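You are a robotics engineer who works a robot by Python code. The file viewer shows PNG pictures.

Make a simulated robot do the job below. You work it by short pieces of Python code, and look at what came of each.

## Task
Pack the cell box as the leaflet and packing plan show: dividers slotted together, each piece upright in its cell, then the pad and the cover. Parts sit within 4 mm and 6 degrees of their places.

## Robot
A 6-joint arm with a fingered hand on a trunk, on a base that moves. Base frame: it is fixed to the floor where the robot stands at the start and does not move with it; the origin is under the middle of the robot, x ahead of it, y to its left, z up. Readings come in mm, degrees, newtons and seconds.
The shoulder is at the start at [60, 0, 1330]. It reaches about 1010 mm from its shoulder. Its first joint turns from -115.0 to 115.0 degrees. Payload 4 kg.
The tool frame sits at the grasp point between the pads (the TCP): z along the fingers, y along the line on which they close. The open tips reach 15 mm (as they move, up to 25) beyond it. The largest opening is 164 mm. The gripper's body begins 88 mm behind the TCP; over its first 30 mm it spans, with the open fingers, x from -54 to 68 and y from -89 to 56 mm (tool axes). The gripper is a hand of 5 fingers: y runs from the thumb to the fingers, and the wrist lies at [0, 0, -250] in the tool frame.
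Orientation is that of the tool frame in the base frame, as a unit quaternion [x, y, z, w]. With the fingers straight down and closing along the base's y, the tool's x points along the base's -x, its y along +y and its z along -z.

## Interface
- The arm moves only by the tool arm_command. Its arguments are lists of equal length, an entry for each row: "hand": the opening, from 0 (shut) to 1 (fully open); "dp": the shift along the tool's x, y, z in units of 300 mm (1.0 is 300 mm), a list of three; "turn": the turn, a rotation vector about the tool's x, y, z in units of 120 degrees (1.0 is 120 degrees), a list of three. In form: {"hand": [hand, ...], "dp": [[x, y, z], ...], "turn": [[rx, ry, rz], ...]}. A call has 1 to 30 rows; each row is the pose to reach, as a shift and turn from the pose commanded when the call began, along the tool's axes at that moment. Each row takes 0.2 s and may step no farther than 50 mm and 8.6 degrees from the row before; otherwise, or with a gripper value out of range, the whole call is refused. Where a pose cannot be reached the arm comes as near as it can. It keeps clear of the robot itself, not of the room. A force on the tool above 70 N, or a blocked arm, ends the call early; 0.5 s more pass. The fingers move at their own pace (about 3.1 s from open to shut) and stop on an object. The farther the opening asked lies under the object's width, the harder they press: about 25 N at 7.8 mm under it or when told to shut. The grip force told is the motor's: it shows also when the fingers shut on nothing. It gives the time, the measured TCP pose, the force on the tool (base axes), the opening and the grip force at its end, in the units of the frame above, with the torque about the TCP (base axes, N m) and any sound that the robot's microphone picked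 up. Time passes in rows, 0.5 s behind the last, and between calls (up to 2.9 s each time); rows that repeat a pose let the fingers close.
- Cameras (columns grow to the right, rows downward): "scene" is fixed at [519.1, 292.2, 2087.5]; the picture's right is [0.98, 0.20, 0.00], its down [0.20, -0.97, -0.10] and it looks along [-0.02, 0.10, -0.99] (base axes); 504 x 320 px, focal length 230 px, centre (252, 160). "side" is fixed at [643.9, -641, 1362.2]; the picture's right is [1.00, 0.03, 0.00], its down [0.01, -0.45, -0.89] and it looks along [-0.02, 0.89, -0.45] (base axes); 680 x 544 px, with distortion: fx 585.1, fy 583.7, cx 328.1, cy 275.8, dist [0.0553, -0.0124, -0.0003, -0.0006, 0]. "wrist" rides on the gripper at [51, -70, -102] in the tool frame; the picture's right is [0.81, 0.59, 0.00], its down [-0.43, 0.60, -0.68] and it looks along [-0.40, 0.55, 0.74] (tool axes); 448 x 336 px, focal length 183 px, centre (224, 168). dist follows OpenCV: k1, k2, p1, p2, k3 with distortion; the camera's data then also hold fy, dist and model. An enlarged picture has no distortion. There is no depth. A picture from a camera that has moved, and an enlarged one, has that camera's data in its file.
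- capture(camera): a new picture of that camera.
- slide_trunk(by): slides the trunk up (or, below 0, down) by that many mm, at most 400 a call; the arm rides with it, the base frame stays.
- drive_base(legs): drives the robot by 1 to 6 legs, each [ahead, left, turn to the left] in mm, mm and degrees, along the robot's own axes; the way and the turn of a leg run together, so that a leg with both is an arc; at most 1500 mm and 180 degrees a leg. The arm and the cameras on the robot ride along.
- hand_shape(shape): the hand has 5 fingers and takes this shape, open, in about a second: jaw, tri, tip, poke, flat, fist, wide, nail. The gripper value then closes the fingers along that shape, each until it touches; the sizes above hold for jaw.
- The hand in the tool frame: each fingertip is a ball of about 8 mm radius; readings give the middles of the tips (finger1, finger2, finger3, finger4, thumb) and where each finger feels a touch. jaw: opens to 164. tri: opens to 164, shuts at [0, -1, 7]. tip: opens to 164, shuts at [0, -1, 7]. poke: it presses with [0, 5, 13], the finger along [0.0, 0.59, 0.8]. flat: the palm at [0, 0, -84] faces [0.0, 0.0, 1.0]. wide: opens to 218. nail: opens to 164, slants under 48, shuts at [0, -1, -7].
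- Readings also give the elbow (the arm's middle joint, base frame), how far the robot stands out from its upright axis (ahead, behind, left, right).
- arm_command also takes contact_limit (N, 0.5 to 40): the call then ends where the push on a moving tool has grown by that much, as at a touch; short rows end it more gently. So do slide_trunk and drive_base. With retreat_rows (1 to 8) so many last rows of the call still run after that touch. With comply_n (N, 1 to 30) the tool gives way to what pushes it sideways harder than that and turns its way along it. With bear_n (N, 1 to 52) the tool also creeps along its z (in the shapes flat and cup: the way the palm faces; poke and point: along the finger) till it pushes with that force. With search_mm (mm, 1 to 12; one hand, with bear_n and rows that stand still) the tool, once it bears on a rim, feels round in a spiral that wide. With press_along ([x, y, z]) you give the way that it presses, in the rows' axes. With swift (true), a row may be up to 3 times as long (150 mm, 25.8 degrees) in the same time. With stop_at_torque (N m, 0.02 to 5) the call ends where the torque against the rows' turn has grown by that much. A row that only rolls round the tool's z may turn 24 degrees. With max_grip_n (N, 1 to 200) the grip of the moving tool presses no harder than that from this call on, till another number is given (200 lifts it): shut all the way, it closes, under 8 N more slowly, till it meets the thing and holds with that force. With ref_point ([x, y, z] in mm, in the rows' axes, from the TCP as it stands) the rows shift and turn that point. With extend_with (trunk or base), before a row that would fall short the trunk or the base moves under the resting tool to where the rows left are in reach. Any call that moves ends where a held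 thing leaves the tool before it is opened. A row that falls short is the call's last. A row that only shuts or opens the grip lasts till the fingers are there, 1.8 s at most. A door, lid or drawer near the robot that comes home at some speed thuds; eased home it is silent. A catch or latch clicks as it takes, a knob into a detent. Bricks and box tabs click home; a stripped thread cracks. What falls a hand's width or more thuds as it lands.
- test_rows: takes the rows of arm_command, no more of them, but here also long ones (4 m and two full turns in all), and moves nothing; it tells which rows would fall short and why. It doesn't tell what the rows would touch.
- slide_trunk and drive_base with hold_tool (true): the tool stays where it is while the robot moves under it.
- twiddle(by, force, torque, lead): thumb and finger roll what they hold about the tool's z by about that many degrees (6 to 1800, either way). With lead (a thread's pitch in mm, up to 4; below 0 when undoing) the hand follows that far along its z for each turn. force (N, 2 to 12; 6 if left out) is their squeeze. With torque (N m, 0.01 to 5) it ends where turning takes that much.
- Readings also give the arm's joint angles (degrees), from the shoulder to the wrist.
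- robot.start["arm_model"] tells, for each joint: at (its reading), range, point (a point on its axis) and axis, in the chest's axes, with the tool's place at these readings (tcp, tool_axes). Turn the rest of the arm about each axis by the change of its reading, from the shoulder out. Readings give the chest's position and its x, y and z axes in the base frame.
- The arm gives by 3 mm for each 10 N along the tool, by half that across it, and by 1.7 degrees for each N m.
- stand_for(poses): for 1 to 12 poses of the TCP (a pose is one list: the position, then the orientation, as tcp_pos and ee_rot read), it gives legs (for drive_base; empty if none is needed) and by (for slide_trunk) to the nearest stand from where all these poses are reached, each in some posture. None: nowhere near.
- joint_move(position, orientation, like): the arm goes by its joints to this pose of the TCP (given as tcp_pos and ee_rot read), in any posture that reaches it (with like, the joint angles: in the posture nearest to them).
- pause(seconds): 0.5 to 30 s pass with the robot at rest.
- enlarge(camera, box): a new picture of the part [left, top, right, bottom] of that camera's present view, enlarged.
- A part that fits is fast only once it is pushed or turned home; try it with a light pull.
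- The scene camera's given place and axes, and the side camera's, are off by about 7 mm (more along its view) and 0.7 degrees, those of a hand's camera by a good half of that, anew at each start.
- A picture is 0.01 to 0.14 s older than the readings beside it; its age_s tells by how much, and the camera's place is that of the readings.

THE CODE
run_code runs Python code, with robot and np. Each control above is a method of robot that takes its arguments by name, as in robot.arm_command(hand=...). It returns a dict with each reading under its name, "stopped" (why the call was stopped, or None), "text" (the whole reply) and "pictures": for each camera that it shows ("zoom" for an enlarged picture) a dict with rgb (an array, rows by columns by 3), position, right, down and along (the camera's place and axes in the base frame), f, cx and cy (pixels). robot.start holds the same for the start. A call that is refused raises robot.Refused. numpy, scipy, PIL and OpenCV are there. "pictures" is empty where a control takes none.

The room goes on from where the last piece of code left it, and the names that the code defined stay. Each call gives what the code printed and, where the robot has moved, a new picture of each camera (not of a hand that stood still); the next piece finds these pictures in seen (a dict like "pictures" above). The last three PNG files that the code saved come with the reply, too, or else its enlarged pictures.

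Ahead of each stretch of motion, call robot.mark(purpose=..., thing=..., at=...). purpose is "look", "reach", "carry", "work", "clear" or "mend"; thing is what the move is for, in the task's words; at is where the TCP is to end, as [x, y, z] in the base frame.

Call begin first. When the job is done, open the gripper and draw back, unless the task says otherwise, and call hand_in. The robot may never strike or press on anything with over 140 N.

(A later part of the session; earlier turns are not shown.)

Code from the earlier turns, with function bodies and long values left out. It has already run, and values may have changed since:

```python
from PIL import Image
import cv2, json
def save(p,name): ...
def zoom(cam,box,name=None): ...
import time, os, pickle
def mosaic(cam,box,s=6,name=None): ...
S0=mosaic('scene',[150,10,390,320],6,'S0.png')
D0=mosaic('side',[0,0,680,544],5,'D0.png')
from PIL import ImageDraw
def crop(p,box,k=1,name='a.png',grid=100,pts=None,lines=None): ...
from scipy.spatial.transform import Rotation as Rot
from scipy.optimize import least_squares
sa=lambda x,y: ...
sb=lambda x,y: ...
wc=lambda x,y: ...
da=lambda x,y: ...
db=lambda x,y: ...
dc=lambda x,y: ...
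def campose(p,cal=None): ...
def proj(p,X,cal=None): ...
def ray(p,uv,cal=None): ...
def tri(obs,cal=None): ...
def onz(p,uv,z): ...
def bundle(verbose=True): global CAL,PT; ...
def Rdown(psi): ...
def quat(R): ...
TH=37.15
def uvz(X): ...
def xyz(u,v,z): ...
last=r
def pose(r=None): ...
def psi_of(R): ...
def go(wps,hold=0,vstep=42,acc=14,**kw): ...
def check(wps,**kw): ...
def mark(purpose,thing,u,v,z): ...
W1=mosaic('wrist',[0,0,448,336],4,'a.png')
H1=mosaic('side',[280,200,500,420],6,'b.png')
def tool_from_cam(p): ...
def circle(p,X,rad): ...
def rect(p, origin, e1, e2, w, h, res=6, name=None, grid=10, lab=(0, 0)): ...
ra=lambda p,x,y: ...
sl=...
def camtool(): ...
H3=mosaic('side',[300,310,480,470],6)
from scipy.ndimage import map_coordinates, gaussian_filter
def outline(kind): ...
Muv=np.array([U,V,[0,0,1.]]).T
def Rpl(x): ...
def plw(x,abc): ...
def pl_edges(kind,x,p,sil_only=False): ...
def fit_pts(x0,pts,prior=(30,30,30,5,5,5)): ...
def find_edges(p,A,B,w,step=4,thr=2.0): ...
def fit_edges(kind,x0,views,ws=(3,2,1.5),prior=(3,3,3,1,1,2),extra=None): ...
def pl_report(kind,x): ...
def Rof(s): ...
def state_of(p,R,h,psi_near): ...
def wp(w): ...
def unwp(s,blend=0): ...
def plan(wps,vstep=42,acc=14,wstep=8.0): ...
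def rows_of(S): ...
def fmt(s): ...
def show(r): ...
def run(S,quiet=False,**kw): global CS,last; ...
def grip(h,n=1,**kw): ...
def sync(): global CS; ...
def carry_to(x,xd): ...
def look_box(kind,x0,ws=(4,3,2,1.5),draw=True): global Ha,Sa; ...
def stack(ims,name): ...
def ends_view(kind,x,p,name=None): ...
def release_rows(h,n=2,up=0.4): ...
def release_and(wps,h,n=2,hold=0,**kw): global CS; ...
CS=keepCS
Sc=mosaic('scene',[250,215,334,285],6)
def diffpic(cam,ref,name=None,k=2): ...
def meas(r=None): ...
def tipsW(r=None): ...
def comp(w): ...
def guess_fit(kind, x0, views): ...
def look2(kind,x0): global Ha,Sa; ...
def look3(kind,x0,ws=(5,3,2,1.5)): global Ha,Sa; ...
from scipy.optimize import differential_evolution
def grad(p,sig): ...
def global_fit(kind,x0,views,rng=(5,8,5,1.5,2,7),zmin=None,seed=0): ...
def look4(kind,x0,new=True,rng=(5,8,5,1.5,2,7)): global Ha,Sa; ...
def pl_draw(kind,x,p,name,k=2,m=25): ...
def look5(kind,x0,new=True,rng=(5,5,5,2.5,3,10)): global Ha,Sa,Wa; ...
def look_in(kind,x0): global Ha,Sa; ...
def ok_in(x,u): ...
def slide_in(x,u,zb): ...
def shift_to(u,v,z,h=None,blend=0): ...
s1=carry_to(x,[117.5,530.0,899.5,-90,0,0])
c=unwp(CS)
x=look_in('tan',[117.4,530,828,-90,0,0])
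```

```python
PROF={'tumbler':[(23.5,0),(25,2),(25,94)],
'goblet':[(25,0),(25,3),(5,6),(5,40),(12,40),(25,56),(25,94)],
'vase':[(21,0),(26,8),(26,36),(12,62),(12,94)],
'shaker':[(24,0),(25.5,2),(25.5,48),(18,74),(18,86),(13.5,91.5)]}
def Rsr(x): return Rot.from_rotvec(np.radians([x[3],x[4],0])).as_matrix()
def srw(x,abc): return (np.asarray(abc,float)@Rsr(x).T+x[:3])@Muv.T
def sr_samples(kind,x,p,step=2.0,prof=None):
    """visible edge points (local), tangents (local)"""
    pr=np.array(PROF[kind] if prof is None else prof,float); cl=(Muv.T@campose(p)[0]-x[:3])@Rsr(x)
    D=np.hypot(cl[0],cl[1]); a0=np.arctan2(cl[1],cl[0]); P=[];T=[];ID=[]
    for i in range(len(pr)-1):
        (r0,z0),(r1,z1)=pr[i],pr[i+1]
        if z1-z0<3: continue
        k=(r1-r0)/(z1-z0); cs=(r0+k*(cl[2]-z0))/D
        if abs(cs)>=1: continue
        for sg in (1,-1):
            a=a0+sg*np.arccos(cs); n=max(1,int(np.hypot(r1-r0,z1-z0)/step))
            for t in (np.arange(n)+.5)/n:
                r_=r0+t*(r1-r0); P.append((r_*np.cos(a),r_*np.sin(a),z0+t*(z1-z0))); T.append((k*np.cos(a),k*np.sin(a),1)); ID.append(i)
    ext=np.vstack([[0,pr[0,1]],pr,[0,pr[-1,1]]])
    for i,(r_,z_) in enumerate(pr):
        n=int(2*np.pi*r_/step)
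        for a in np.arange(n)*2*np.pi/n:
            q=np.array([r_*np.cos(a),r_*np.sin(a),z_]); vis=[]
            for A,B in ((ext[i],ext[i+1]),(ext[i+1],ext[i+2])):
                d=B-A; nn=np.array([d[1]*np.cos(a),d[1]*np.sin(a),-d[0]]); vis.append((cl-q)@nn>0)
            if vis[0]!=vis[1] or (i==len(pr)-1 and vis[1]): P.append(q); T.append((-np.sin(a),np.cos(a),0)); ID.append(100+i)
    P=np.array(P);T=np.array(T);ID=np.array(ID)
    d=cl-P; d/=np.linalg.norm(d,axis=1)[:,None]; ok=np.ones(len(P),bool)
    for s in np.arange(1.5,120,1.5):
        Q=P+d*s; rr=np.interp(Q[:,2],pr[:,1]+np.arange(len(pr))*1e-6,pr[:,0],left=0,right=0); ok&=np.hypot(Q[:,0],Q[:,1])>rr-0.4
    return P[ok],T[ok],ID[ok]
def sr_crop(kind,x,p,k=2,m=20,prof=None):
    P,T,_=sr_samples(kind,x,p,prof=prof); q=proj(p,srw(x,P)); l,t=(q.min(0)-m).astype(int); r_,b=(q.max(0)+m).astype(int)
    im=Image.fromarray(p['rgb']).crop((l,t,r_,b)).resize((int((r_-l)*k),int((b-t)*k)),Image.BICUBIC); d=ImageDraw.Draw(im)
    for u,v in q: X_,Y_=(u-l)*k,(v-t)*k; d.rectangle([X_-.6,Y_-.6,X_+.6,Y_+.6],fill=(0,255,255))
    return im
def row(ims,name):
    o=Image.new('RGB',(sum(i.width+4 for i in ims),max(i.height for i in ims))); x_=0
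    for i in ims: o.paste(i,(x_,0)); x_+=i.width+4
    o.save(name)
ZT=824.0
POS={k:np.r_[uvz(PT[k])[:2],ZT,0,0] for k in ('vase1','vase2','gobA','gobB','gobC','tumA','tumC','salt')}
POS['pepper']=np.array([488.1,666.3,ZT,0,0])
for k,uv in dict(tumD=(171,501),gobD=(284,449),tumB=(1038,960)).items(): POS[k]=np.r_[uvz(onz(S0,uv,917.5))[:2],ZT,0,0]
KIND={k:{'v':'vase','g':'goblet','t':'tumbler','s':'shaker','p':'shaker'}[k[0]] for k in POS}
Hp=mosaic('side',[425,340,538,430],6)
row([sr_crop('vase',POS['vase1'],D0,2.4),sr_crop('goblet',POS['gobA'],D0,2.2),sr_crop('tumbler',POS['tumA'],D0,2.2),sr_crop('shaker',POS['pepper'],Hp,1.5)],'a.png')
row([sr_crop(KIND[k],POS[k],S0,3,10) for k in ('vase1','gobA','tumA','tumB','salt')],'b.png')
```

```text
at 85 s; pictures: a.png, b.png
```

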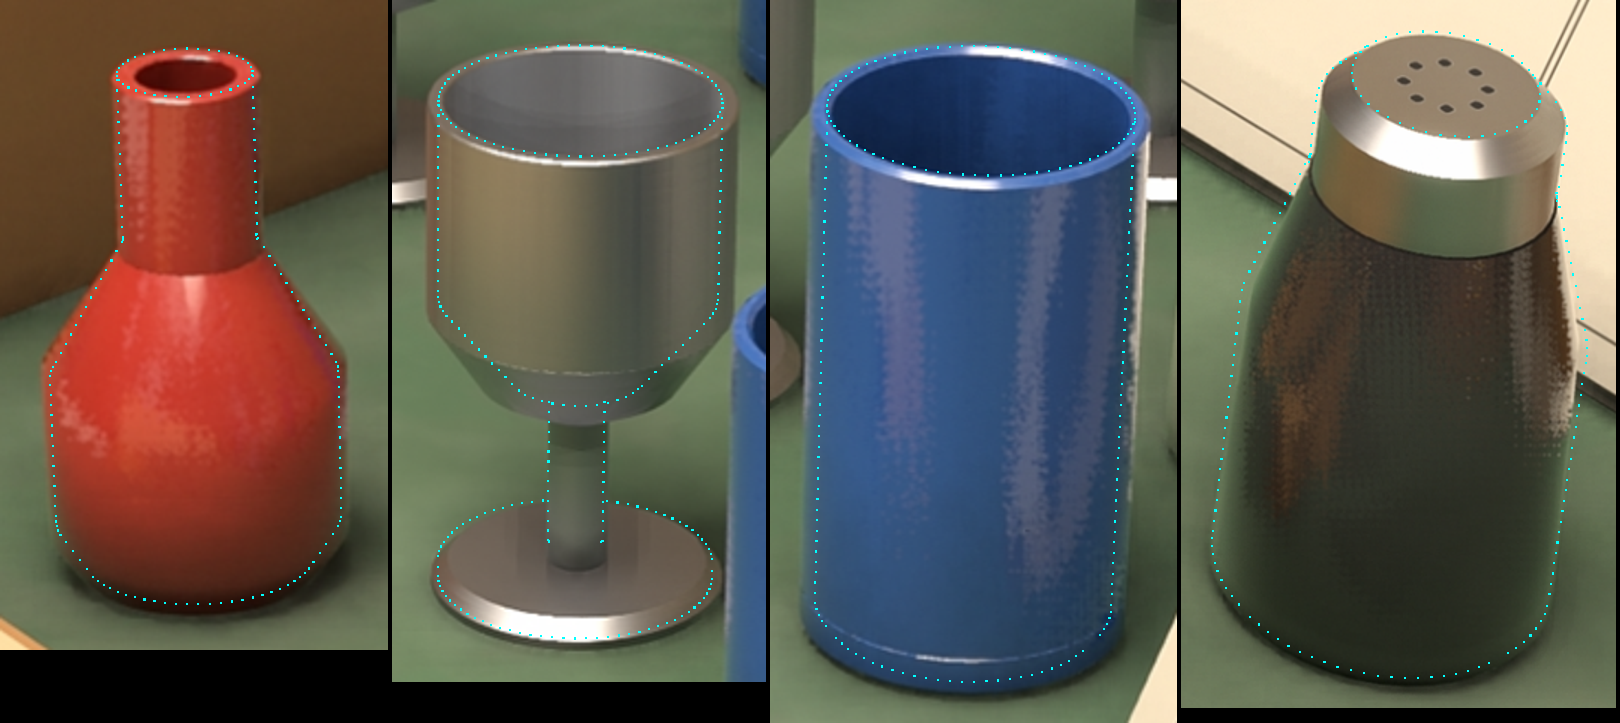

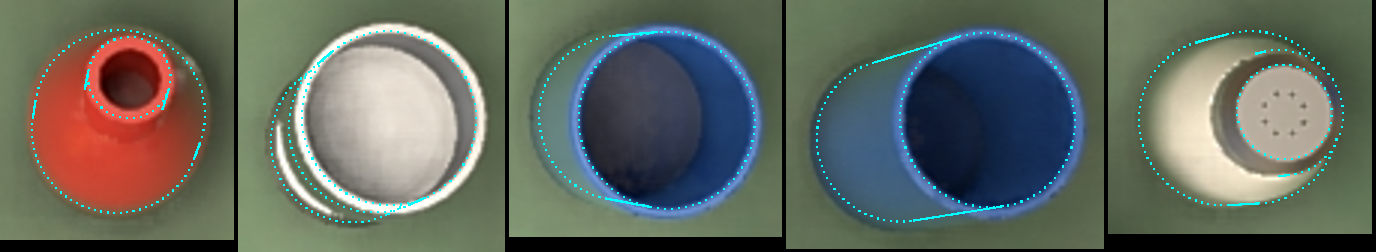

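```python
PROF={'tumbler':[(26.4,0),(27.4,1.2),(27.4,93.3)],
'goblet':[(26.4,0),(26.4,1.2),(24.6,3.8),(5,3.9),(5,37),(15,37.1),(27.4,53),(27.4,93.5)],
'vase':[(22.5,0),(27.4,8.5),(27.4,37),(13.2,61),(13.2,93.7)],
'shaker':[(25.2,0),(25.2,34),(23.7,50),(17.6,74),(17.6,86.3),(13.5,91.3)]}
def edge_at(p,q,nn,w,thr=2.0):
    if 'g' not in p: p['g']=gaussian_filter(p['rgb'].astype(np.float32),(0.8,0.8,0))
    off=np.arange(-w-.5,w+.75,.25); d=np.stack([nn[:,1],-nn[:,0]],1); Q=q[:,None]+off[None,:,None]*nn[:,None]
    I=np.stack([sum(map_coordinates(p['g'][...,c],[Q[...,1]-.5+k*d[:,1:2],Q[...,0]-.5+k*d[:,0:1]],order=1,mode='nearest') for k in (-1,0,1))/3 for c in range(3)],-1)
    G=np.linalg.norm(I[:,4:]-I[:,:-4],axis=-1); o2=off[2:-2]; j=G.argmax(1); gm=G.max(1)
    ww=np.clip(G-0.7*gm[:,None],0,None)*(np.abs(np.arange(len(o2))[None]-j[:,None])<=4); o=(ww*o2).sum(1)/(ww.sum(1)+1e-9)
    Hh,Ww=p['rgb'].shape[:2]
    ok=(j>0)&(j<len(o2)-1)&(gm>thr)&(q[:,0]>8)&(q[:,1]>8)&(q[:,0]<Ww-8)&(q[:,1]<Hh-8)
    return o,ok
def sr_norm(x,p,P,T):
    q=proj(p,srw(x,P)); t=proj(p,srw(x,P+0.1*T))-q; t/=np.linalg.norm(t,axis=1)[:,None]+1e-12; return q,np.stack([-t[:,1],t[:,0]],1)
def sr_refine(kind,x0,views,ws=(3,2,1.5),prior=(3,3,3,2,2),zmin=None,verbose=False):
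    x=np.array(x0,float); x0=x.copy()
    for w in ws:
        data=[]
        for p in views:
            P,T,_=sr_samples(kind,x,p,1.5 if p['cam']!='scene' else 2.5)
            if zmin is not None: k=srw(x,P)[:,2]>zmin; P,T=P[k],T[k]
            q,N=sr_norm(x,p,P,T); o,ok=edge_at(p,q,N,w*(0.7 if p['cam']=='scene' else 1)); data.append((p,P[ok],(q+N*o[:,None])[ok],N[ok]))
        f=lambda x: np.r_[np.concatenate([((proj(p,srw(x,P))-Q)*N).sum(1) for p,P,Q,N in data if len(P)]),(x-x0)/prior]
        s=least_squares(f,x,loss='cauchy',f_scale=0.7); x=s.x
    if verbose: print('n',[len(d[1]) for d in data],'med',np.median(np.abs(s.fun)).round(2))
    return x
def sr_global(kind,x0,views,rng=(6,6,4,6,6),zmin=None,piv=80.,n=2):
    x0=np.array(x0,float); data=[]; pv=np.array([0,0,piv])
    for p in views:
        P,T,_=sr_samples(kind,x0,p,2.0)
        if zmin is not None: k=srw(x0,P)[:,2]>zmin; P,T=P[k],T[k]
        q,N=sr_norm(x0,p,P,T); sig=1.6 if p['cam']!='scene' else 1.0
        if 'GY%g'%sig not in p: G=grad(p,sig); p['GY%g'%sig]=(np.ascontiguousarray(G[...,:3]),np.ascontiguousarray(G[...,3:]))
        if len(P): data.append((p,P-pv,N,p['GY%g'%sig],campose(p)))
    def score(Xs):
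        Xs=Xs.T; Rs=Rot.from_rotvec(np.radians(np.c_[Xs[:,3:5],np.zeros(len(Xs))])).as_matrix(); tot=0
        for p,P,N,G,(o,Rc) in data:
            q=((np.einsum('sij,nj->sni',Rs,P)+Xs[:,None,:3])@Muv.T-o)@Rc
            u=(p['cx']+p['f']*q[...,0]/q[...,2]-.5).astype(np.float32); v=(p['cy']+p['f']*q[...,1]/q[...,2]-.5).astype(np.float32)
            gx,gy=[cv2.remap(g,u,v,cv2.INTER_LINEAR) for g in G]
            gn=np.linalg.norm(gx*N[None,:,:1]+gy*N[None,:,1:],axis=-1); gt=np.linalg.norm(-gx*N[None,:,1:]+gy*N[None,:,:1],axis=-1)
            tot=tot+np.sqrt(np.clip(gn-2*gt,0,9)).sum(1)
        return -tot
    cen=np.r_[x0[:3]+Rsr(x0)@pv,x0[3:]]; out=[]
    for sd in range(n):
        s=differential_evolution(score,[(c-r_,c+r_) for c,r_ in zip(cen,rng)],vectorized=True,updating='deferred',popsize=40,maxiter=100,tol=1e-4,seed=sd,polish=False,strategy='rand1bin',mutation=(0.4,0.8),recombination=0.9); out.append((s.fun,s.x))
    y=min(out,key=lambda o:o[0])[1].copy(); y[:3]-=Rsr(y)@pv
    return y
for k in POS:
    views=[S0,D0] if k!='pepper' else [Hp,Sc]
    POS[k]=sr_refine(KIND[k],POS[k],views,prior=(3,3,.3,.05,.05)); print(k,POS[k].round(1))
row([sr_crop('vase',POS['vase1'],D0,2.4),sr_crop('goblet',POS['gobA'],D0,2.2),sr_crop('tumbler',POS['tumA'],D0,2.2),sr_crop('shaker',POS['pepper'],Hp,1.5)],'a.png')
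row([sr_crop(KIND[k],POS[k],S0,1.8,8) for k in POS if k!='pepper'],'b.png')
```

```text
vase1 [-99.  744.6 823.6  -0.    0.4]
vase2 [-538.4  633.1  823.4    0.     0. ]
gobA [ 65.2 762.8 824.2  -0.9  -0.7]
gobB [ 46.7 899.6 823.4  -0.    0. ]
gobC [-116.1  845.6  823.7    0.2    0.3]
tumA [169.7 749.4 823.8   0.    0.2]
tumC [-96.5 962.9 823.6   0.3  -0. ]
salt [157.6 839.9 823.5   0.    0. ]
pepper [488.2 665.5 823.8  -0.4   0.1]
tumD [-534.9  438.5  823.8   -0.     0.3]
gobD [-536.3  549.9  823.8    0.3    0. ]
tumB [164.  949.9 823.9  -0.    0.3]
at 85 s; pictures: a.png, b.png
```

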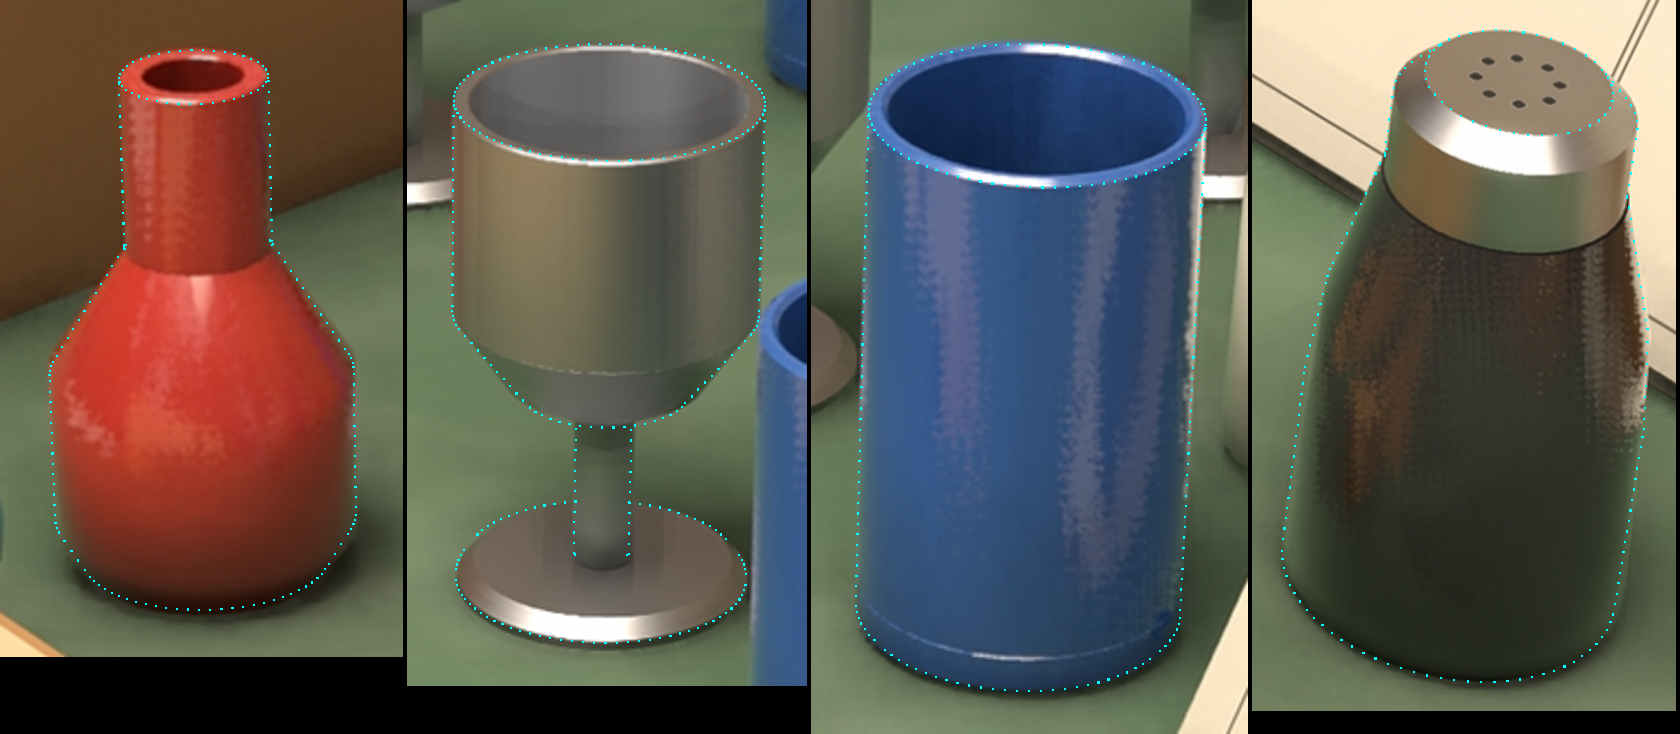

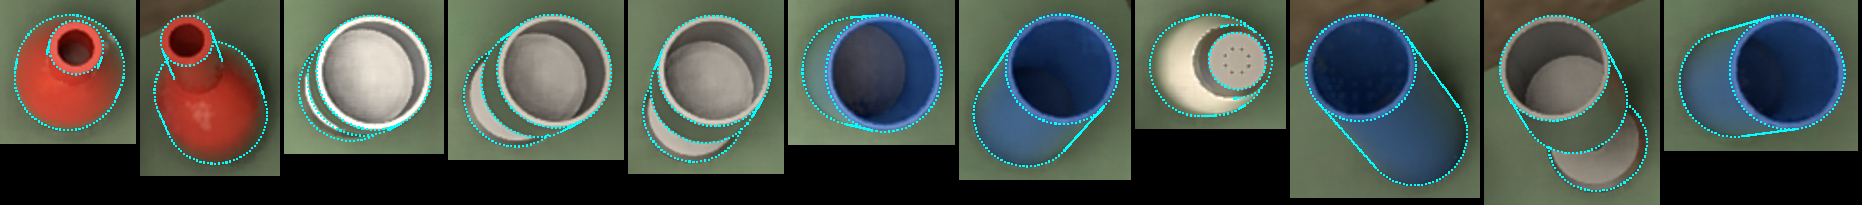

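```python
FA={'f1':-18,'f2':54,'f3':126,'f4':198,'th':-90}
def joint_rz(p,uv,f,off=9.5):
    pt,Rt=p['tool']; o,d=ray(p,uv); o=Rt.T@(o-pt); d=Rt.T@d; a=np.radians(FA[f]); e=np.array([np.cos(a),np.sin(a),0]); n=np.array([-np.sin(a),np.cos(a),0])
    s=np.sign(o@n); t=(s*off-o@n)/(d@n); q=o+t*d; return np.array([q@e,q[2]]).round(1)
print('w28 f3 PIP',joint_rz(H1,(941,705),'f3'),'th',joint_rz(H1,(503,535),'th',0),joint_rz(H1,(491,785),'th',12),joint_rz(H1,(569,862),'th'))
print('idle f1',joint_rz(H1,(322,527),'f1'),joint_rz(H1,(240,596),'f1'))
W1['tool']=H1['tool']
print('w28 f2 wrist',joint_rz(W1,(1259,877),'f2'),joint_rz(W1,(1119,706),'f2'),'th',joint_rz(W1,(609,545),'th',12),joint_rz(W1,(788,545),'th'))
print('shut f3 PIP',joint_rz(H3,(751,312),'f3'),'th',joint_rz(H3,(433,371),'th',12),joint_rz(H3,(509,432),'th'))
D0['tool']=pose(robot.start)
print('open f1',joint_rz(D0,dc(184,282),'f1'),joint_rz(D0,dc(148,464),'f1'),'f4',joint_rz(D0,dc(991,288),'f4'),joint_rz(D0,dc(1067,473),'f4'))
```

```text
w28 f3 PIP [ 54.  -41.9] th [ 45.5 -90.3] [ 56.7 -44. ] [ 33.8 -16. ]
idle f1 [ 81.3 -56.5] [103.6 -32.4]
w28 f2 wrist [ 53.9 -42.3] [ 38.8 -12.2] th [ 55.6 -45.7] [ 34.2 -17.4]
shut f3 PIP [ 41.5 -40.8] th [ 42.5 -43.7] [ 18.6 -16.1]
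open f1 [ 75.3 -52.3] [ 86.9 -20.5] f4 [ 74.8 -52.6] [ 86.9 -20.7]
at 85 s; pictures: none, as the robot has not moved
```

```python
T_=lambda a,b: uvz(tri([(S0,a),(D0,b)])).round(0)
print('leaflet TL',T_((1060,1077),(2297,812)),'BR',T_((1046,1580),(3100,2330)))
print('plan TL',T_((763,44),(1408,308)),'TR',T_((975,445),(1797,385)),'BR',T_((890,585),dc(1594,313)))
print('table BR',uvz(onz(S0,(1373,1468),824)).round(0),'back edge',uvz(onz(S0,(985,705),824)).round(0),'FR',uvz(onz(S0,(688,1815),824)).round(0))
print('left wall at floor',uvz(onz(S0,(0,797),0)).round(0),uvz(onz(S0,(187,715),0)).round(0))
print('leaflet rear foot',uvz(onz(S0,(1006,1052),826)).round(0))
# a plank seam of the back wall seen by both cameras: intersect the two sight planes
def seam(a1,a2,b1,b2):
    o1,d1=ray(S0,a1); _,d2=ray(S0,a2); o2,e1=ray(D0,b1); _,e2=ray(D0,b2); n1=np.cross(d1,d2); n2=np.cross(e1,e2)
    return uvz(np.linalg.solve(np.array([n1,n2,[0,0,1]]),[n1@o1,n2@o2,1000])).round(0)
for a in [((905,280),(1003,0)),((915,565),(1440,252)),((980,700),(1440,252)),((1055,835),(1440,637))]:
    print([seam(*a,*b) for b in [(dc(1650,250),dc(1660,0)),(dc(1838,455),dc(1868,0))]])
for k in ('cFL','cFR','cBR','cBL','pFL','pBL'): print(k,uvz(PT[k]).round(1))
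crop(S0,[180,240,880,950],1.5,'a.png',grid=50)
```

```text
leaflet TL [ 235.  874. 1087.] BR [663. 734. 824.]
plan TL [-539. 1000. 1168.] TR [-199. 1000. 1167.] BR [-201. 1004.  863.]
table BR [ 699. 1038.  824.] back edge [ -67. 1044.  824.] FR [700. 362. 824.]
left wall at floor [-690. -108.    0.] [-684.  207.    0.]
leaflet rear foot [232. 912. 826.]
[array([-1146.,  1829.,  1000.]), array([-7740.,  8401.,  1000.])]
[array([-180., 1025., 1000.]), array([-196., 1176., 1000.])]
[array([ -22.,  892., 1000.]), array([ -80., 1065., 1000.])]
[array([  79.,  808., 1000.]), array([  76.,  916., 1000.])]
cFL [-497.3  687.7  928.9]
cFR [-213.5  746.4  928.9]
cBR [-259.1  963.6  928.7]
cBL [-542.2  904.9  928.8]
pFL [-384.2  380.5  832. ]
pBL [-406.1  569.5  832. ]
at 85 s; pictures: a.png
```

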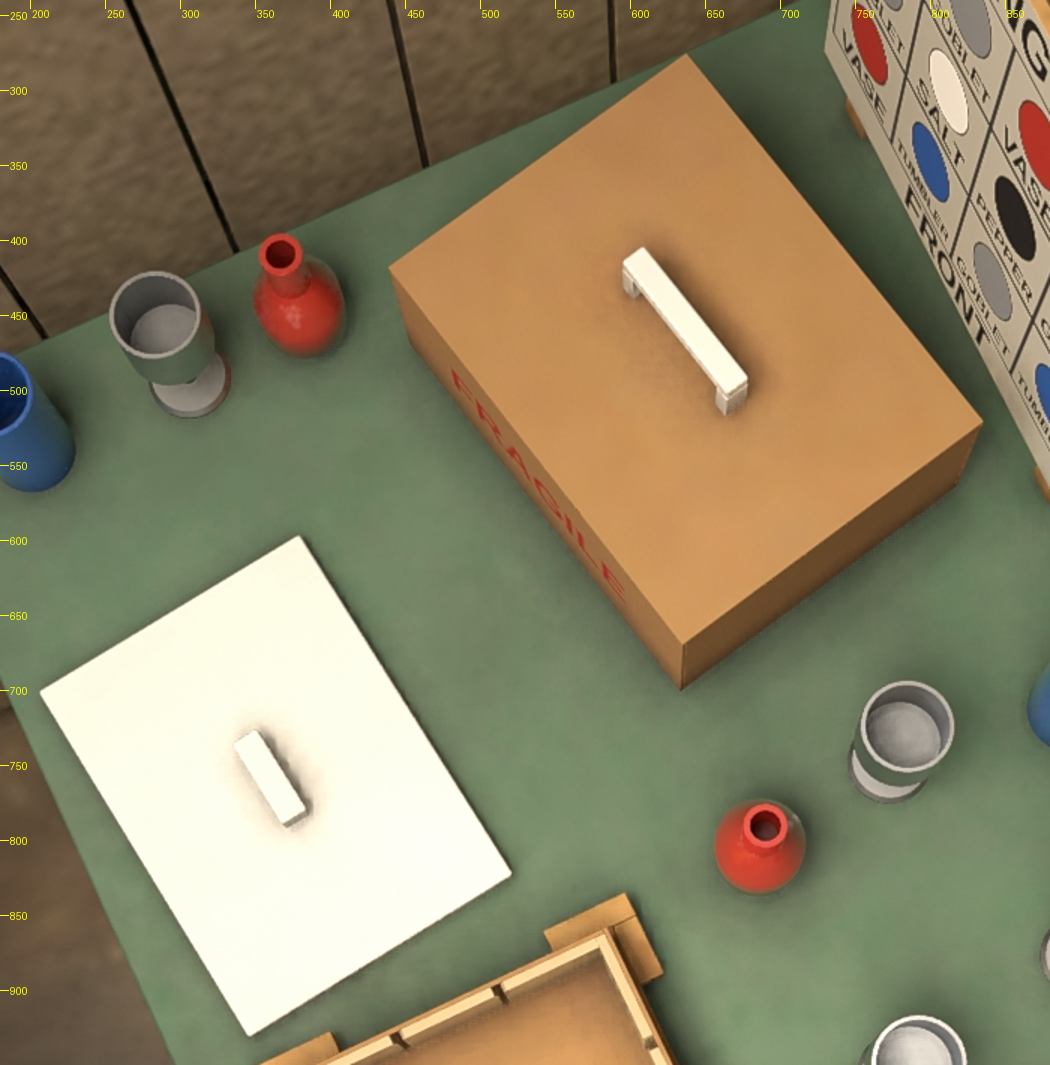

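```python
def finger_chain(rt):
    R_=[8,22,36,90]; 
    return np.array([(45,-90),(np.interp(rt,R_,[41.5,54,62,75]),np.interp(rt,R_,[-41,-42,-44,-52])),(np.interp(rt,R_,[22,37,49.5,87]),np.interp(rt,R_,[-14,-14,-15.5,-20.5])),(rt+1.2,4.5)])
IDLE={'out':np.array([(45,-90),(81,-56),(103.6,-32.4),(117,-13)]),'in':np.array([(45,-90),(76,-52),(89,-21),(93.5,3)]),'mid':np.array([(45,-90),(79,-54),(97,-26),(106,-4)])}
def hand_spheres(rt,idle=('in','out','mid')):
    S_=[]
    def add(ch,f):
        a=np.radians(FA[f])
        for A,B in zip(ch[:-1],ch[1:]):
            for t in np.linspace(0,1,7): r_,z_=A+t*(B-A); S_.append((r_*np.cos(a),r_*np.sin(a),z_,10.3))
    for f in ('f2','f3','th'): add(finger_chain(rt),f)
    for f in ('f1','f4'):
        for k in idle: add(IDLE[k],f)
    for a in np.radians(list(FA.values())): S_.append((42*np.cos(a),42*np.sin(a),-104,22))
    for z_ in range(-130,-300,-25): S_.append((0,0,z_,45 if z_>-200 else 60))
    S_.append((57,-78,-111,24)); S_.append((40,-55,-112,14))
    return np.array(S_)
def sd_box(Q,c,h,yaw=0):
    a=np.radians(yaw); d=Q-np.array(c); d=np.stack([d[:,0]*np.cos(a)+d[:,1]*np.sin(a),-d[:,0]*np.sin(a)+d[:,1]*np.cos(a),d[:,2]],1); q=np.abs(d)-h
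    return np.linalg.norm(np.maximum(q,0),axis=1)+np.minimum(q.max(1),0)
def sd_poly(Q2,poly):
    poly=np.array(poly,float); d=np.full(len(Q2),1e9); 
    from matplotlib.path import Path
    for A,B in zip(poly,np.roll(poly,-1,0)):
        t=np.clip(((Q2-A)@(B-A))/((B-A)@(B-A)+1e-9),0,1); d=np.minimum(d,np.linalg.norm(Q2-A-t[:,None]*(B-A),axis=1))
    return d
def inside(Q2,poly):
    poly=np.array(poly,float); c=np.zeros(len(Q2),bool)
    for A,B in zip(poly,np.roll(poly,-1,0)):
        if A[1]!=B[1]: c^=((A[1]>Q2[:,1])!=(B[1]>Q2[:,1]))&(Q2[:,0]<(B[0]-A[0])*(Q2[:,1]-A[1])/(B[1]-A[1])+A[0])
    return c
def sd2(Q2,poly):
    poly=np.array(poly,float); d=np.full(len(Q2),1e9)
    for A,B in zip(poly,np.roll(poly,-1,0)):
        t=np.clip(((Q2-A)@(B-A))/((B-A)@(B-A)+1e-9),0,1); d=np.minimum(d,np.linalg.norm(Q2-A-t[:,None]*(B-A),axis=1))
    return np.where(inside(Q2,poly),-d,d)
def sd_piece(Q,kind,x):
    pr=PROF[kind]; poly=[(-r_,z_) for r_,z_ in pr[::-1]]+list(pr)
    return sd2(np.c_[np.hypot(Q[:,0]-x[0],Q[:,1]-x[1]),Q[:,2]-x[2]],poly)
def sd_leaf(Q):
    d2=sd2(Q[:,1:],[(717,824),(874,1089),(914,824)]); du=np.abs(Q[:,0]-450)-217
    return np.hypot(np.maximum(d2,0),np.maximum(du,0))+np.minimum(np.maximum(d2,du),0)
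OBST={'cover':lambda Q:sd_box(Q,(-378,825.6,876.5),(145,111,52.5),11.7),'handle':lambda Q:sd_box(Q,(-378,825.6,945),(48,8,17),11.7),'plan':lambda Q:sd_box(Q,(-369,1008,996),(171,12,172)),
'leaflet':sd_leaf,'wallB':lambda Q:1060-Q[:,1],'wallL':lambda Q:Q[:,0]+680,'box':lambda Q:sd_box(Q,(51,530,859),(141,108,35)),'table':lambda Q:Q[:,2]-824,'pad':lambda Q:sd_box(Q,(-267,490,836),(130,97,12),6.6)}
def clearance(st,rt,world,skip=(),held=None,idle=('in','out','mid'),HS=None):
    HS=hand_spheres(rt,idle) if HS is None else HS
    if held is not None: HS=np.vstack([HS,held])
    Q=uvz(st[:3]+HS[:,:3]@Rof(st).T); res={}
    for k,f in OBST.items():
        if k not in skip: res[k]=(f(Q)-HS[:,3]).min()
    for k,x_ in world.items():
        if k not in skip and np.hypot(*(x_[:2]-uvz(st[:3])[:2]))<200: res[k]=(sd_piece(Q,KIND[k],x_)-HS[:,3]).min()
    k=min(res,key=res.get); return res[k],k
ZF=827.8
CU=[-48.3,17.9,84.1,150.3]; CV={'back':596.2,'mid':530.0,'front':463.8}
JOBS=[('tumC','back',0),('gobB','back',1),('tumB','back',3),('vase1','back',2),('salt','mid',1),('pepper','mid',2),('gobC','mid',0),('gobA','mid',3),('tumD','front',1),('gobD','front',2),('tumA','front',3),('vase2','front',0)]
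GZ={'tumbler':89.0,'goblet':89.0,'vase':86.0,'shaker':86.5}   # TCP above the piece's foot
GR={'tumbler':27.4,'goblet':27.4,'vase':13.2,'shaker':17.6}
world={k:v.copy() for k,v in POS.items()}
yaws=np.arange(-180,180,5)
def ranges(vals,thr):
    ok=vals>thr; out=[]; i=0
    while i<len(ok):
        if ok[i]:
            j=i
            while j+1<len(ok) and ok[j+1]: j+=1
            b=i+int(np.argmax(vals[i:j+1])); out.append('%d..%d(%.0f@%d)'%(yaws[i],yaws[j],vals[b],yaws[b])); i=j
        i+=1
    return ' '.join(out)
for k,rw,ci in JOBS:
    kd=KIND[k]; x_=world[k]
    HS=hand_spheres(GR[kd]+8+7); a=np.array([clearance(wp((x_[0],x_[1],x_[2]+GZ[kd],y,0)),0,world,(k,),HS=HS)[0] for y in yaws])
    world[k]=np.array([CU[ci],CV[rw],ZF,0,0]); x_=world[k]
    HS=hand_spheres(GR[kd]+8+1); b=np.array([clearance(wp((x_[0],x_[1],x_[2]+GZ[kd],y,0)),0,world,(k,'box'),HS=HS)[0] for y in yaws])
    print(k,rw,ci,'\n   pick',ranges(a,9),'\n   place',ranges(b,4))
```

```text
tumC back 0 
   pick -20..-15(16@-20) 5..35(26@15) 
   place -180..175(78@55)
gobB back 1 
   pick -150..-85(36@-120) -45..-30(26@-35) 5..20(19@15) 100..115(24@110) 150..160(20@155) 
   place -135..-130(7@-135) -50..-45(7@-45) 10..15(8@10) 165..170(8@170)
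tumB back 3 
   pick -55..-50(15@-50) 5..45(37@20) 150..175(28@160) 
   place -180..-180(6@-180) -145..-35(51@-60) 0..175(53@25)
vase1 back 2 
   pick -150..-130(32@-140) -5..70(30@5) 145..170(21@155) 
   place 
salt mid 1 
   pick -95..-95(11@-95) 
   place -135..-135(6@-135) 0..0(5@0)
pepper mid 2 
   pick -180..-150(46@-180) -65..65(52@0) 150..175(44@175) 
   place -125..-120(7@-125) -95..-90(5@-95) -5..30(13@5) 90..95(7@95) 120..125(5@120)
gobC mid 0 
   pick -115..-45(49@-90) 30..170(58@100) 
   place -80..-75(7@-80) 135..140(7@135)
gobA mid 3 
   pick -175..-20(30@-165) 40..125(31@115) 
   place -140..-135(7@-135) 75..80(7@80)
tumD front 1 
   pick -180..-135(23@-145) -80..80(33@65) 135..175(34@150) 
   place -130..-125(9@-130) -15..15(11@0) 85..90(8@85)
gobD front 2 
   pick -180..-130(25@-140) -85..85(29@75) 135..175(29@145) 
   place 10..15(7@10)
tumA front 3 
   pick -130..-115(14@-125) -65..-45(15@-55) -5..15(20@5) 90..100(14@90) 140..155(17@145) 
   place -135..-135(7@-135)
vase2 front 0 
   pick -180..-175(20@-180) -110..40(27@30) 105..175(24@115) 
   place 135..135(6@135)
at 85 s; pictures: none, as the robot has not moved
```

```python
def survey(JOBS,world):
    world={k:v.copy() for k,v in world.items()}
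    for k,rw,ci in JOBS:
        kd=KIND[k]; x_=world[k]
        HS=hand_spheres(GR[kd]+8+7); a=np.array([clearance(wp((x_[0],x_[1],x_[2]+GZ[kd],y,0)),0,world,(k,),HS=HS)[0] for y in yaws])
        world[k]=np.array([CU[ci],CV[rw],ZF,0,0]); x_=world[k]
        HS=hand_spheres(GR[kd]+8+1); b=np.array([clearance(wp((x_[0],x_[1],x_[2]+GZ[kd],y,0)),0,world,(k,'box'),HS=HS)[0] for y in yaws])
        print(k,rw,ci,'\n   pick',ranges(a,9),'\n   place',ranges(b,4))
JOBS=[('tumC','back',0),('gobA','back',1),('vase1','back',2),('tumB','back',3),('salt','mid',1),('pepper','mid',2),('gobC','mid',0),('gobB','mid',3)]
survey(JOBS,POS)
print(robot.test_rows(**rows_of(plan([(117,532,980,-60,0.42)])))['text'])
```

```text
tumC back 0 
   pick -20..-15(16@-20) 5..35(26@15) 
   place -180..175(78@55)
gobA back 1 
   pick -175..-175(10@-175) -140..-120(18@-125) -80..-20(30@-30) 40..40(11@40) 75..95(18@90) 
   place -135..-130(7@-135) -50..-45(7@-45) 10..15(8@10) 165..170(8@170)
vase1 back 2 
   pick -150..-130(32@-140) -5..70(35@10) 145..170(26@160) 
   place -135..-125(8@-130) -55..-45(8@-50) 10..20(8@10) 90..90(6@90) 160..170(8@170)
tumB back 3 
   pick -55..-50(15@-50) 30..45(23@35) 150..175(28@160) 
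   place -180..-180(6@-180) -145..-110(21@-135) -70..-35(21@-45) 0..35(22@10) 75..105(13@85) 145..175(22@170)
salt mid 1 
   pick -105..-95(11@-100) 
   place -135..-135(6@-135) 0..0(5@0)
pepper mid 2 
   pick -180..-150(46@-180) -65..65(52@0) 150..175(44@175) 
   place -125..-120(7@-125) -95..-90(5@-95) -5..30(13@5) 90..95(7@95) 120..125(5@120)
gobC mid 0 
   pick -115..-45(49@-90) 30..170(58@100) 
   place -80..-75(7@-80) 135..140(7@135)
gobB mid 3 
   pick -180..175(74@40) 
   place -140..-135(7@-135) 75..80(7@80)
every row is in reach
fingertips at the last pose, as now bent (base frame): [[505.0, 342.0, 986.0], [519.0, 233.0, 972.0], [508.0, 207.0, 973.0], [417.0, 138.0, 989.0], [473.0, 237.0, 973.0]]
at 85 s; pictures: scene, wrist, side
```

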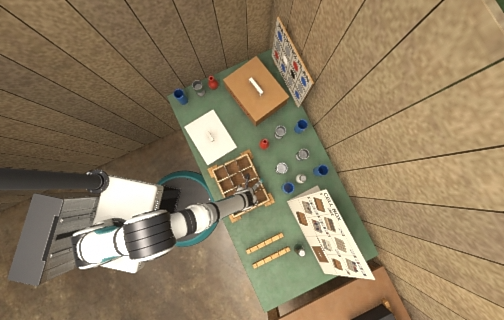

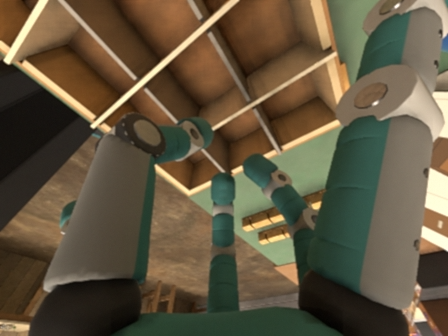

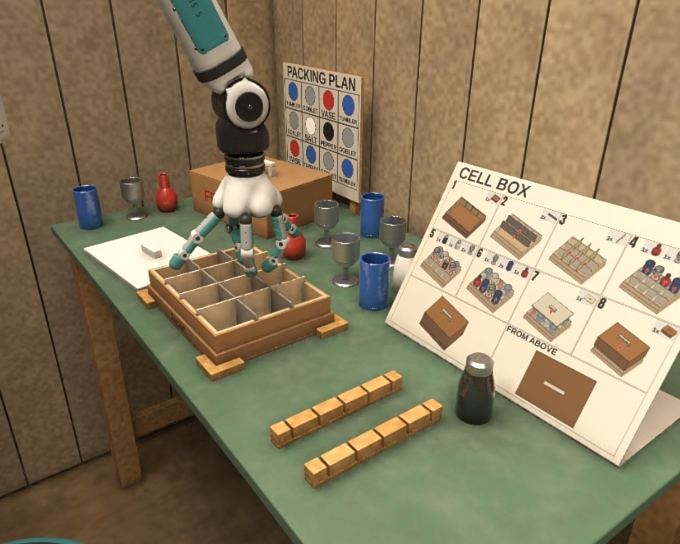

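```python
c=unwp(CS)
mark('reach','tumbler',-208,677,985)
r=go([(c[0],c[1],985,c[3]+8,0.3)],acc=14)
def arc_leg(u,v,heading):
    x0,y0,h0=last['robot x, y, heading']; d=xyz(u,v,0)[:2]-[x0,y0]; th=np.radians(heading-h0); a=np.radians(h0)+th/2
    k=1 if abs(th)<1e-6 else (th/2)/np.sin(th/2)
    return [float(k*(d[0]*np.cos(a)+d[1]*np.sin(a))),float(k*(-d[0]*np.sin(a)+d[1]*np.cos(a))),float(heading-h0)]
leg=arc_leg(20,187,TH); print(leg)
r=robot.drive_base(legs=[leg]); last=r; sync(); show(r); print(r['robot x, y, heading'],uvz(np.array(r['chest position'])).round(1))
```

```text
t 86.2 meas (115.9 533.0 983.9 | yaw -80.04 tilt -0.04 -0.15) cmd (117.0 533.4 985.0 | yaw -79.84 tilt 0.00 0.00) F [-0.  -0.9  0.6] T [-0.01 -0.01 -0.02] w 49.3 g 0.0 stop None
    fingertips: [[109.4, -34.9, -7.9], [19.1, 25.8, 7.0], [-18.3, 26.2, 6.4], [-113.4, -36.8, -11.1], [-0.2, -32.2, 5.4]]
    joint angles: [-27.7, 41.1, 0.0, 110.2, -0.2, 28.6, 70.7]
[184.596486147006, 42.3095080376208, 37.35]
t 88.4 meas (-217.9 678.2 985.3 | yaw -41.87 tilt 0.18 0.11) cmd (-217.9 678.2 985.3 | yaw -41.87 tilt 0.18 0.11) F [-0.6 -0.4  0.5] T [-0.    0.01  0.01] w 50.1 g 0.0 stop None
    fingertips: [[109.4, -34.9, -7.9], [19.1, 25.8, 7.0], [-19.0, 27.1, 6.2], [-113.4, -36.8, -11.1], [-1.0, -33.0, 5.6]]
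    joint angles: [-27.5, 40.8, 0.0, 110.6, 0.2, 28.1, 70.3]
[159.9, 100.0, 37.9] [  15.1  187.7 1331.4]
at 88 s; pictures: scene, wrist, side
```

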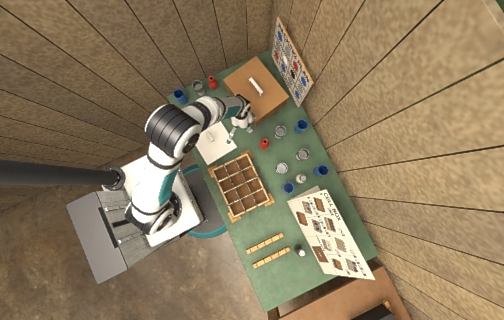

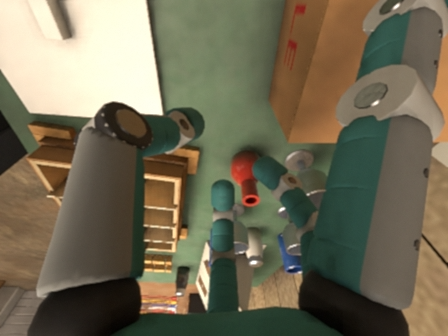

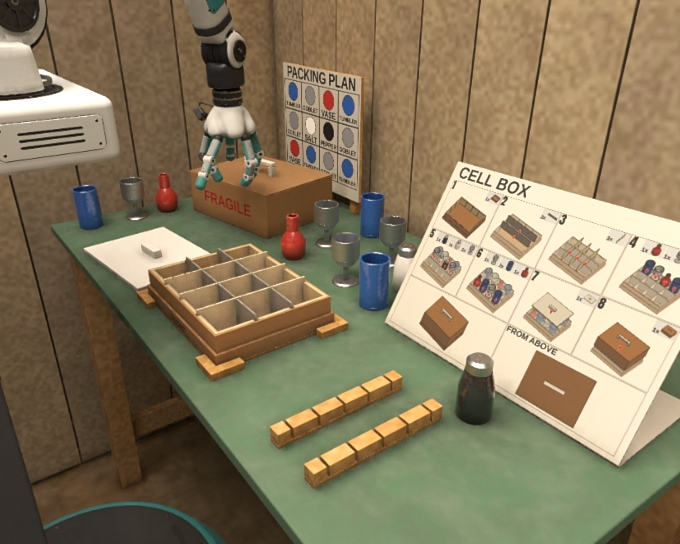

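```python
for uv in [(115,165),(108,100)]:
    o,d=ray(D0,(uv[0]*5,uv[1]*5)); o,d=uvz(o),uvz(d); print((o+d*(345-o[1])/d[1]).round(0))
Hb=mosaic('side',[130,235,350,385],6); Sb=mosaic('scene',[200,145,284,225],6)
rect(Hb,(-100,645,893.9),(1,0,0),(0,-1,0),305,235,4,'a.png')
rect(Sb,(-100,645,893.9),(1,0,0),(0,-1,0),305,235,4,'b.png')
Wb=mosaic('wrist',[20,100,320,300],4)
crop(Wb,[0,0,1200,800],1.2,'c.png',pts=[proj(Wb,PT[k]) for k in list(sl)+['br1','br2','br4','br5','cFR','leaf']]+[proj(Wb,srw(POS[k],(0,0,PROF[KIND[k]][-1][1]))) for k in POS])
```

```text
[  95.  345. 1139.]
[ 114.  345. 1228.]
at 88 s; pictures: a.png, b.png, c.png
```

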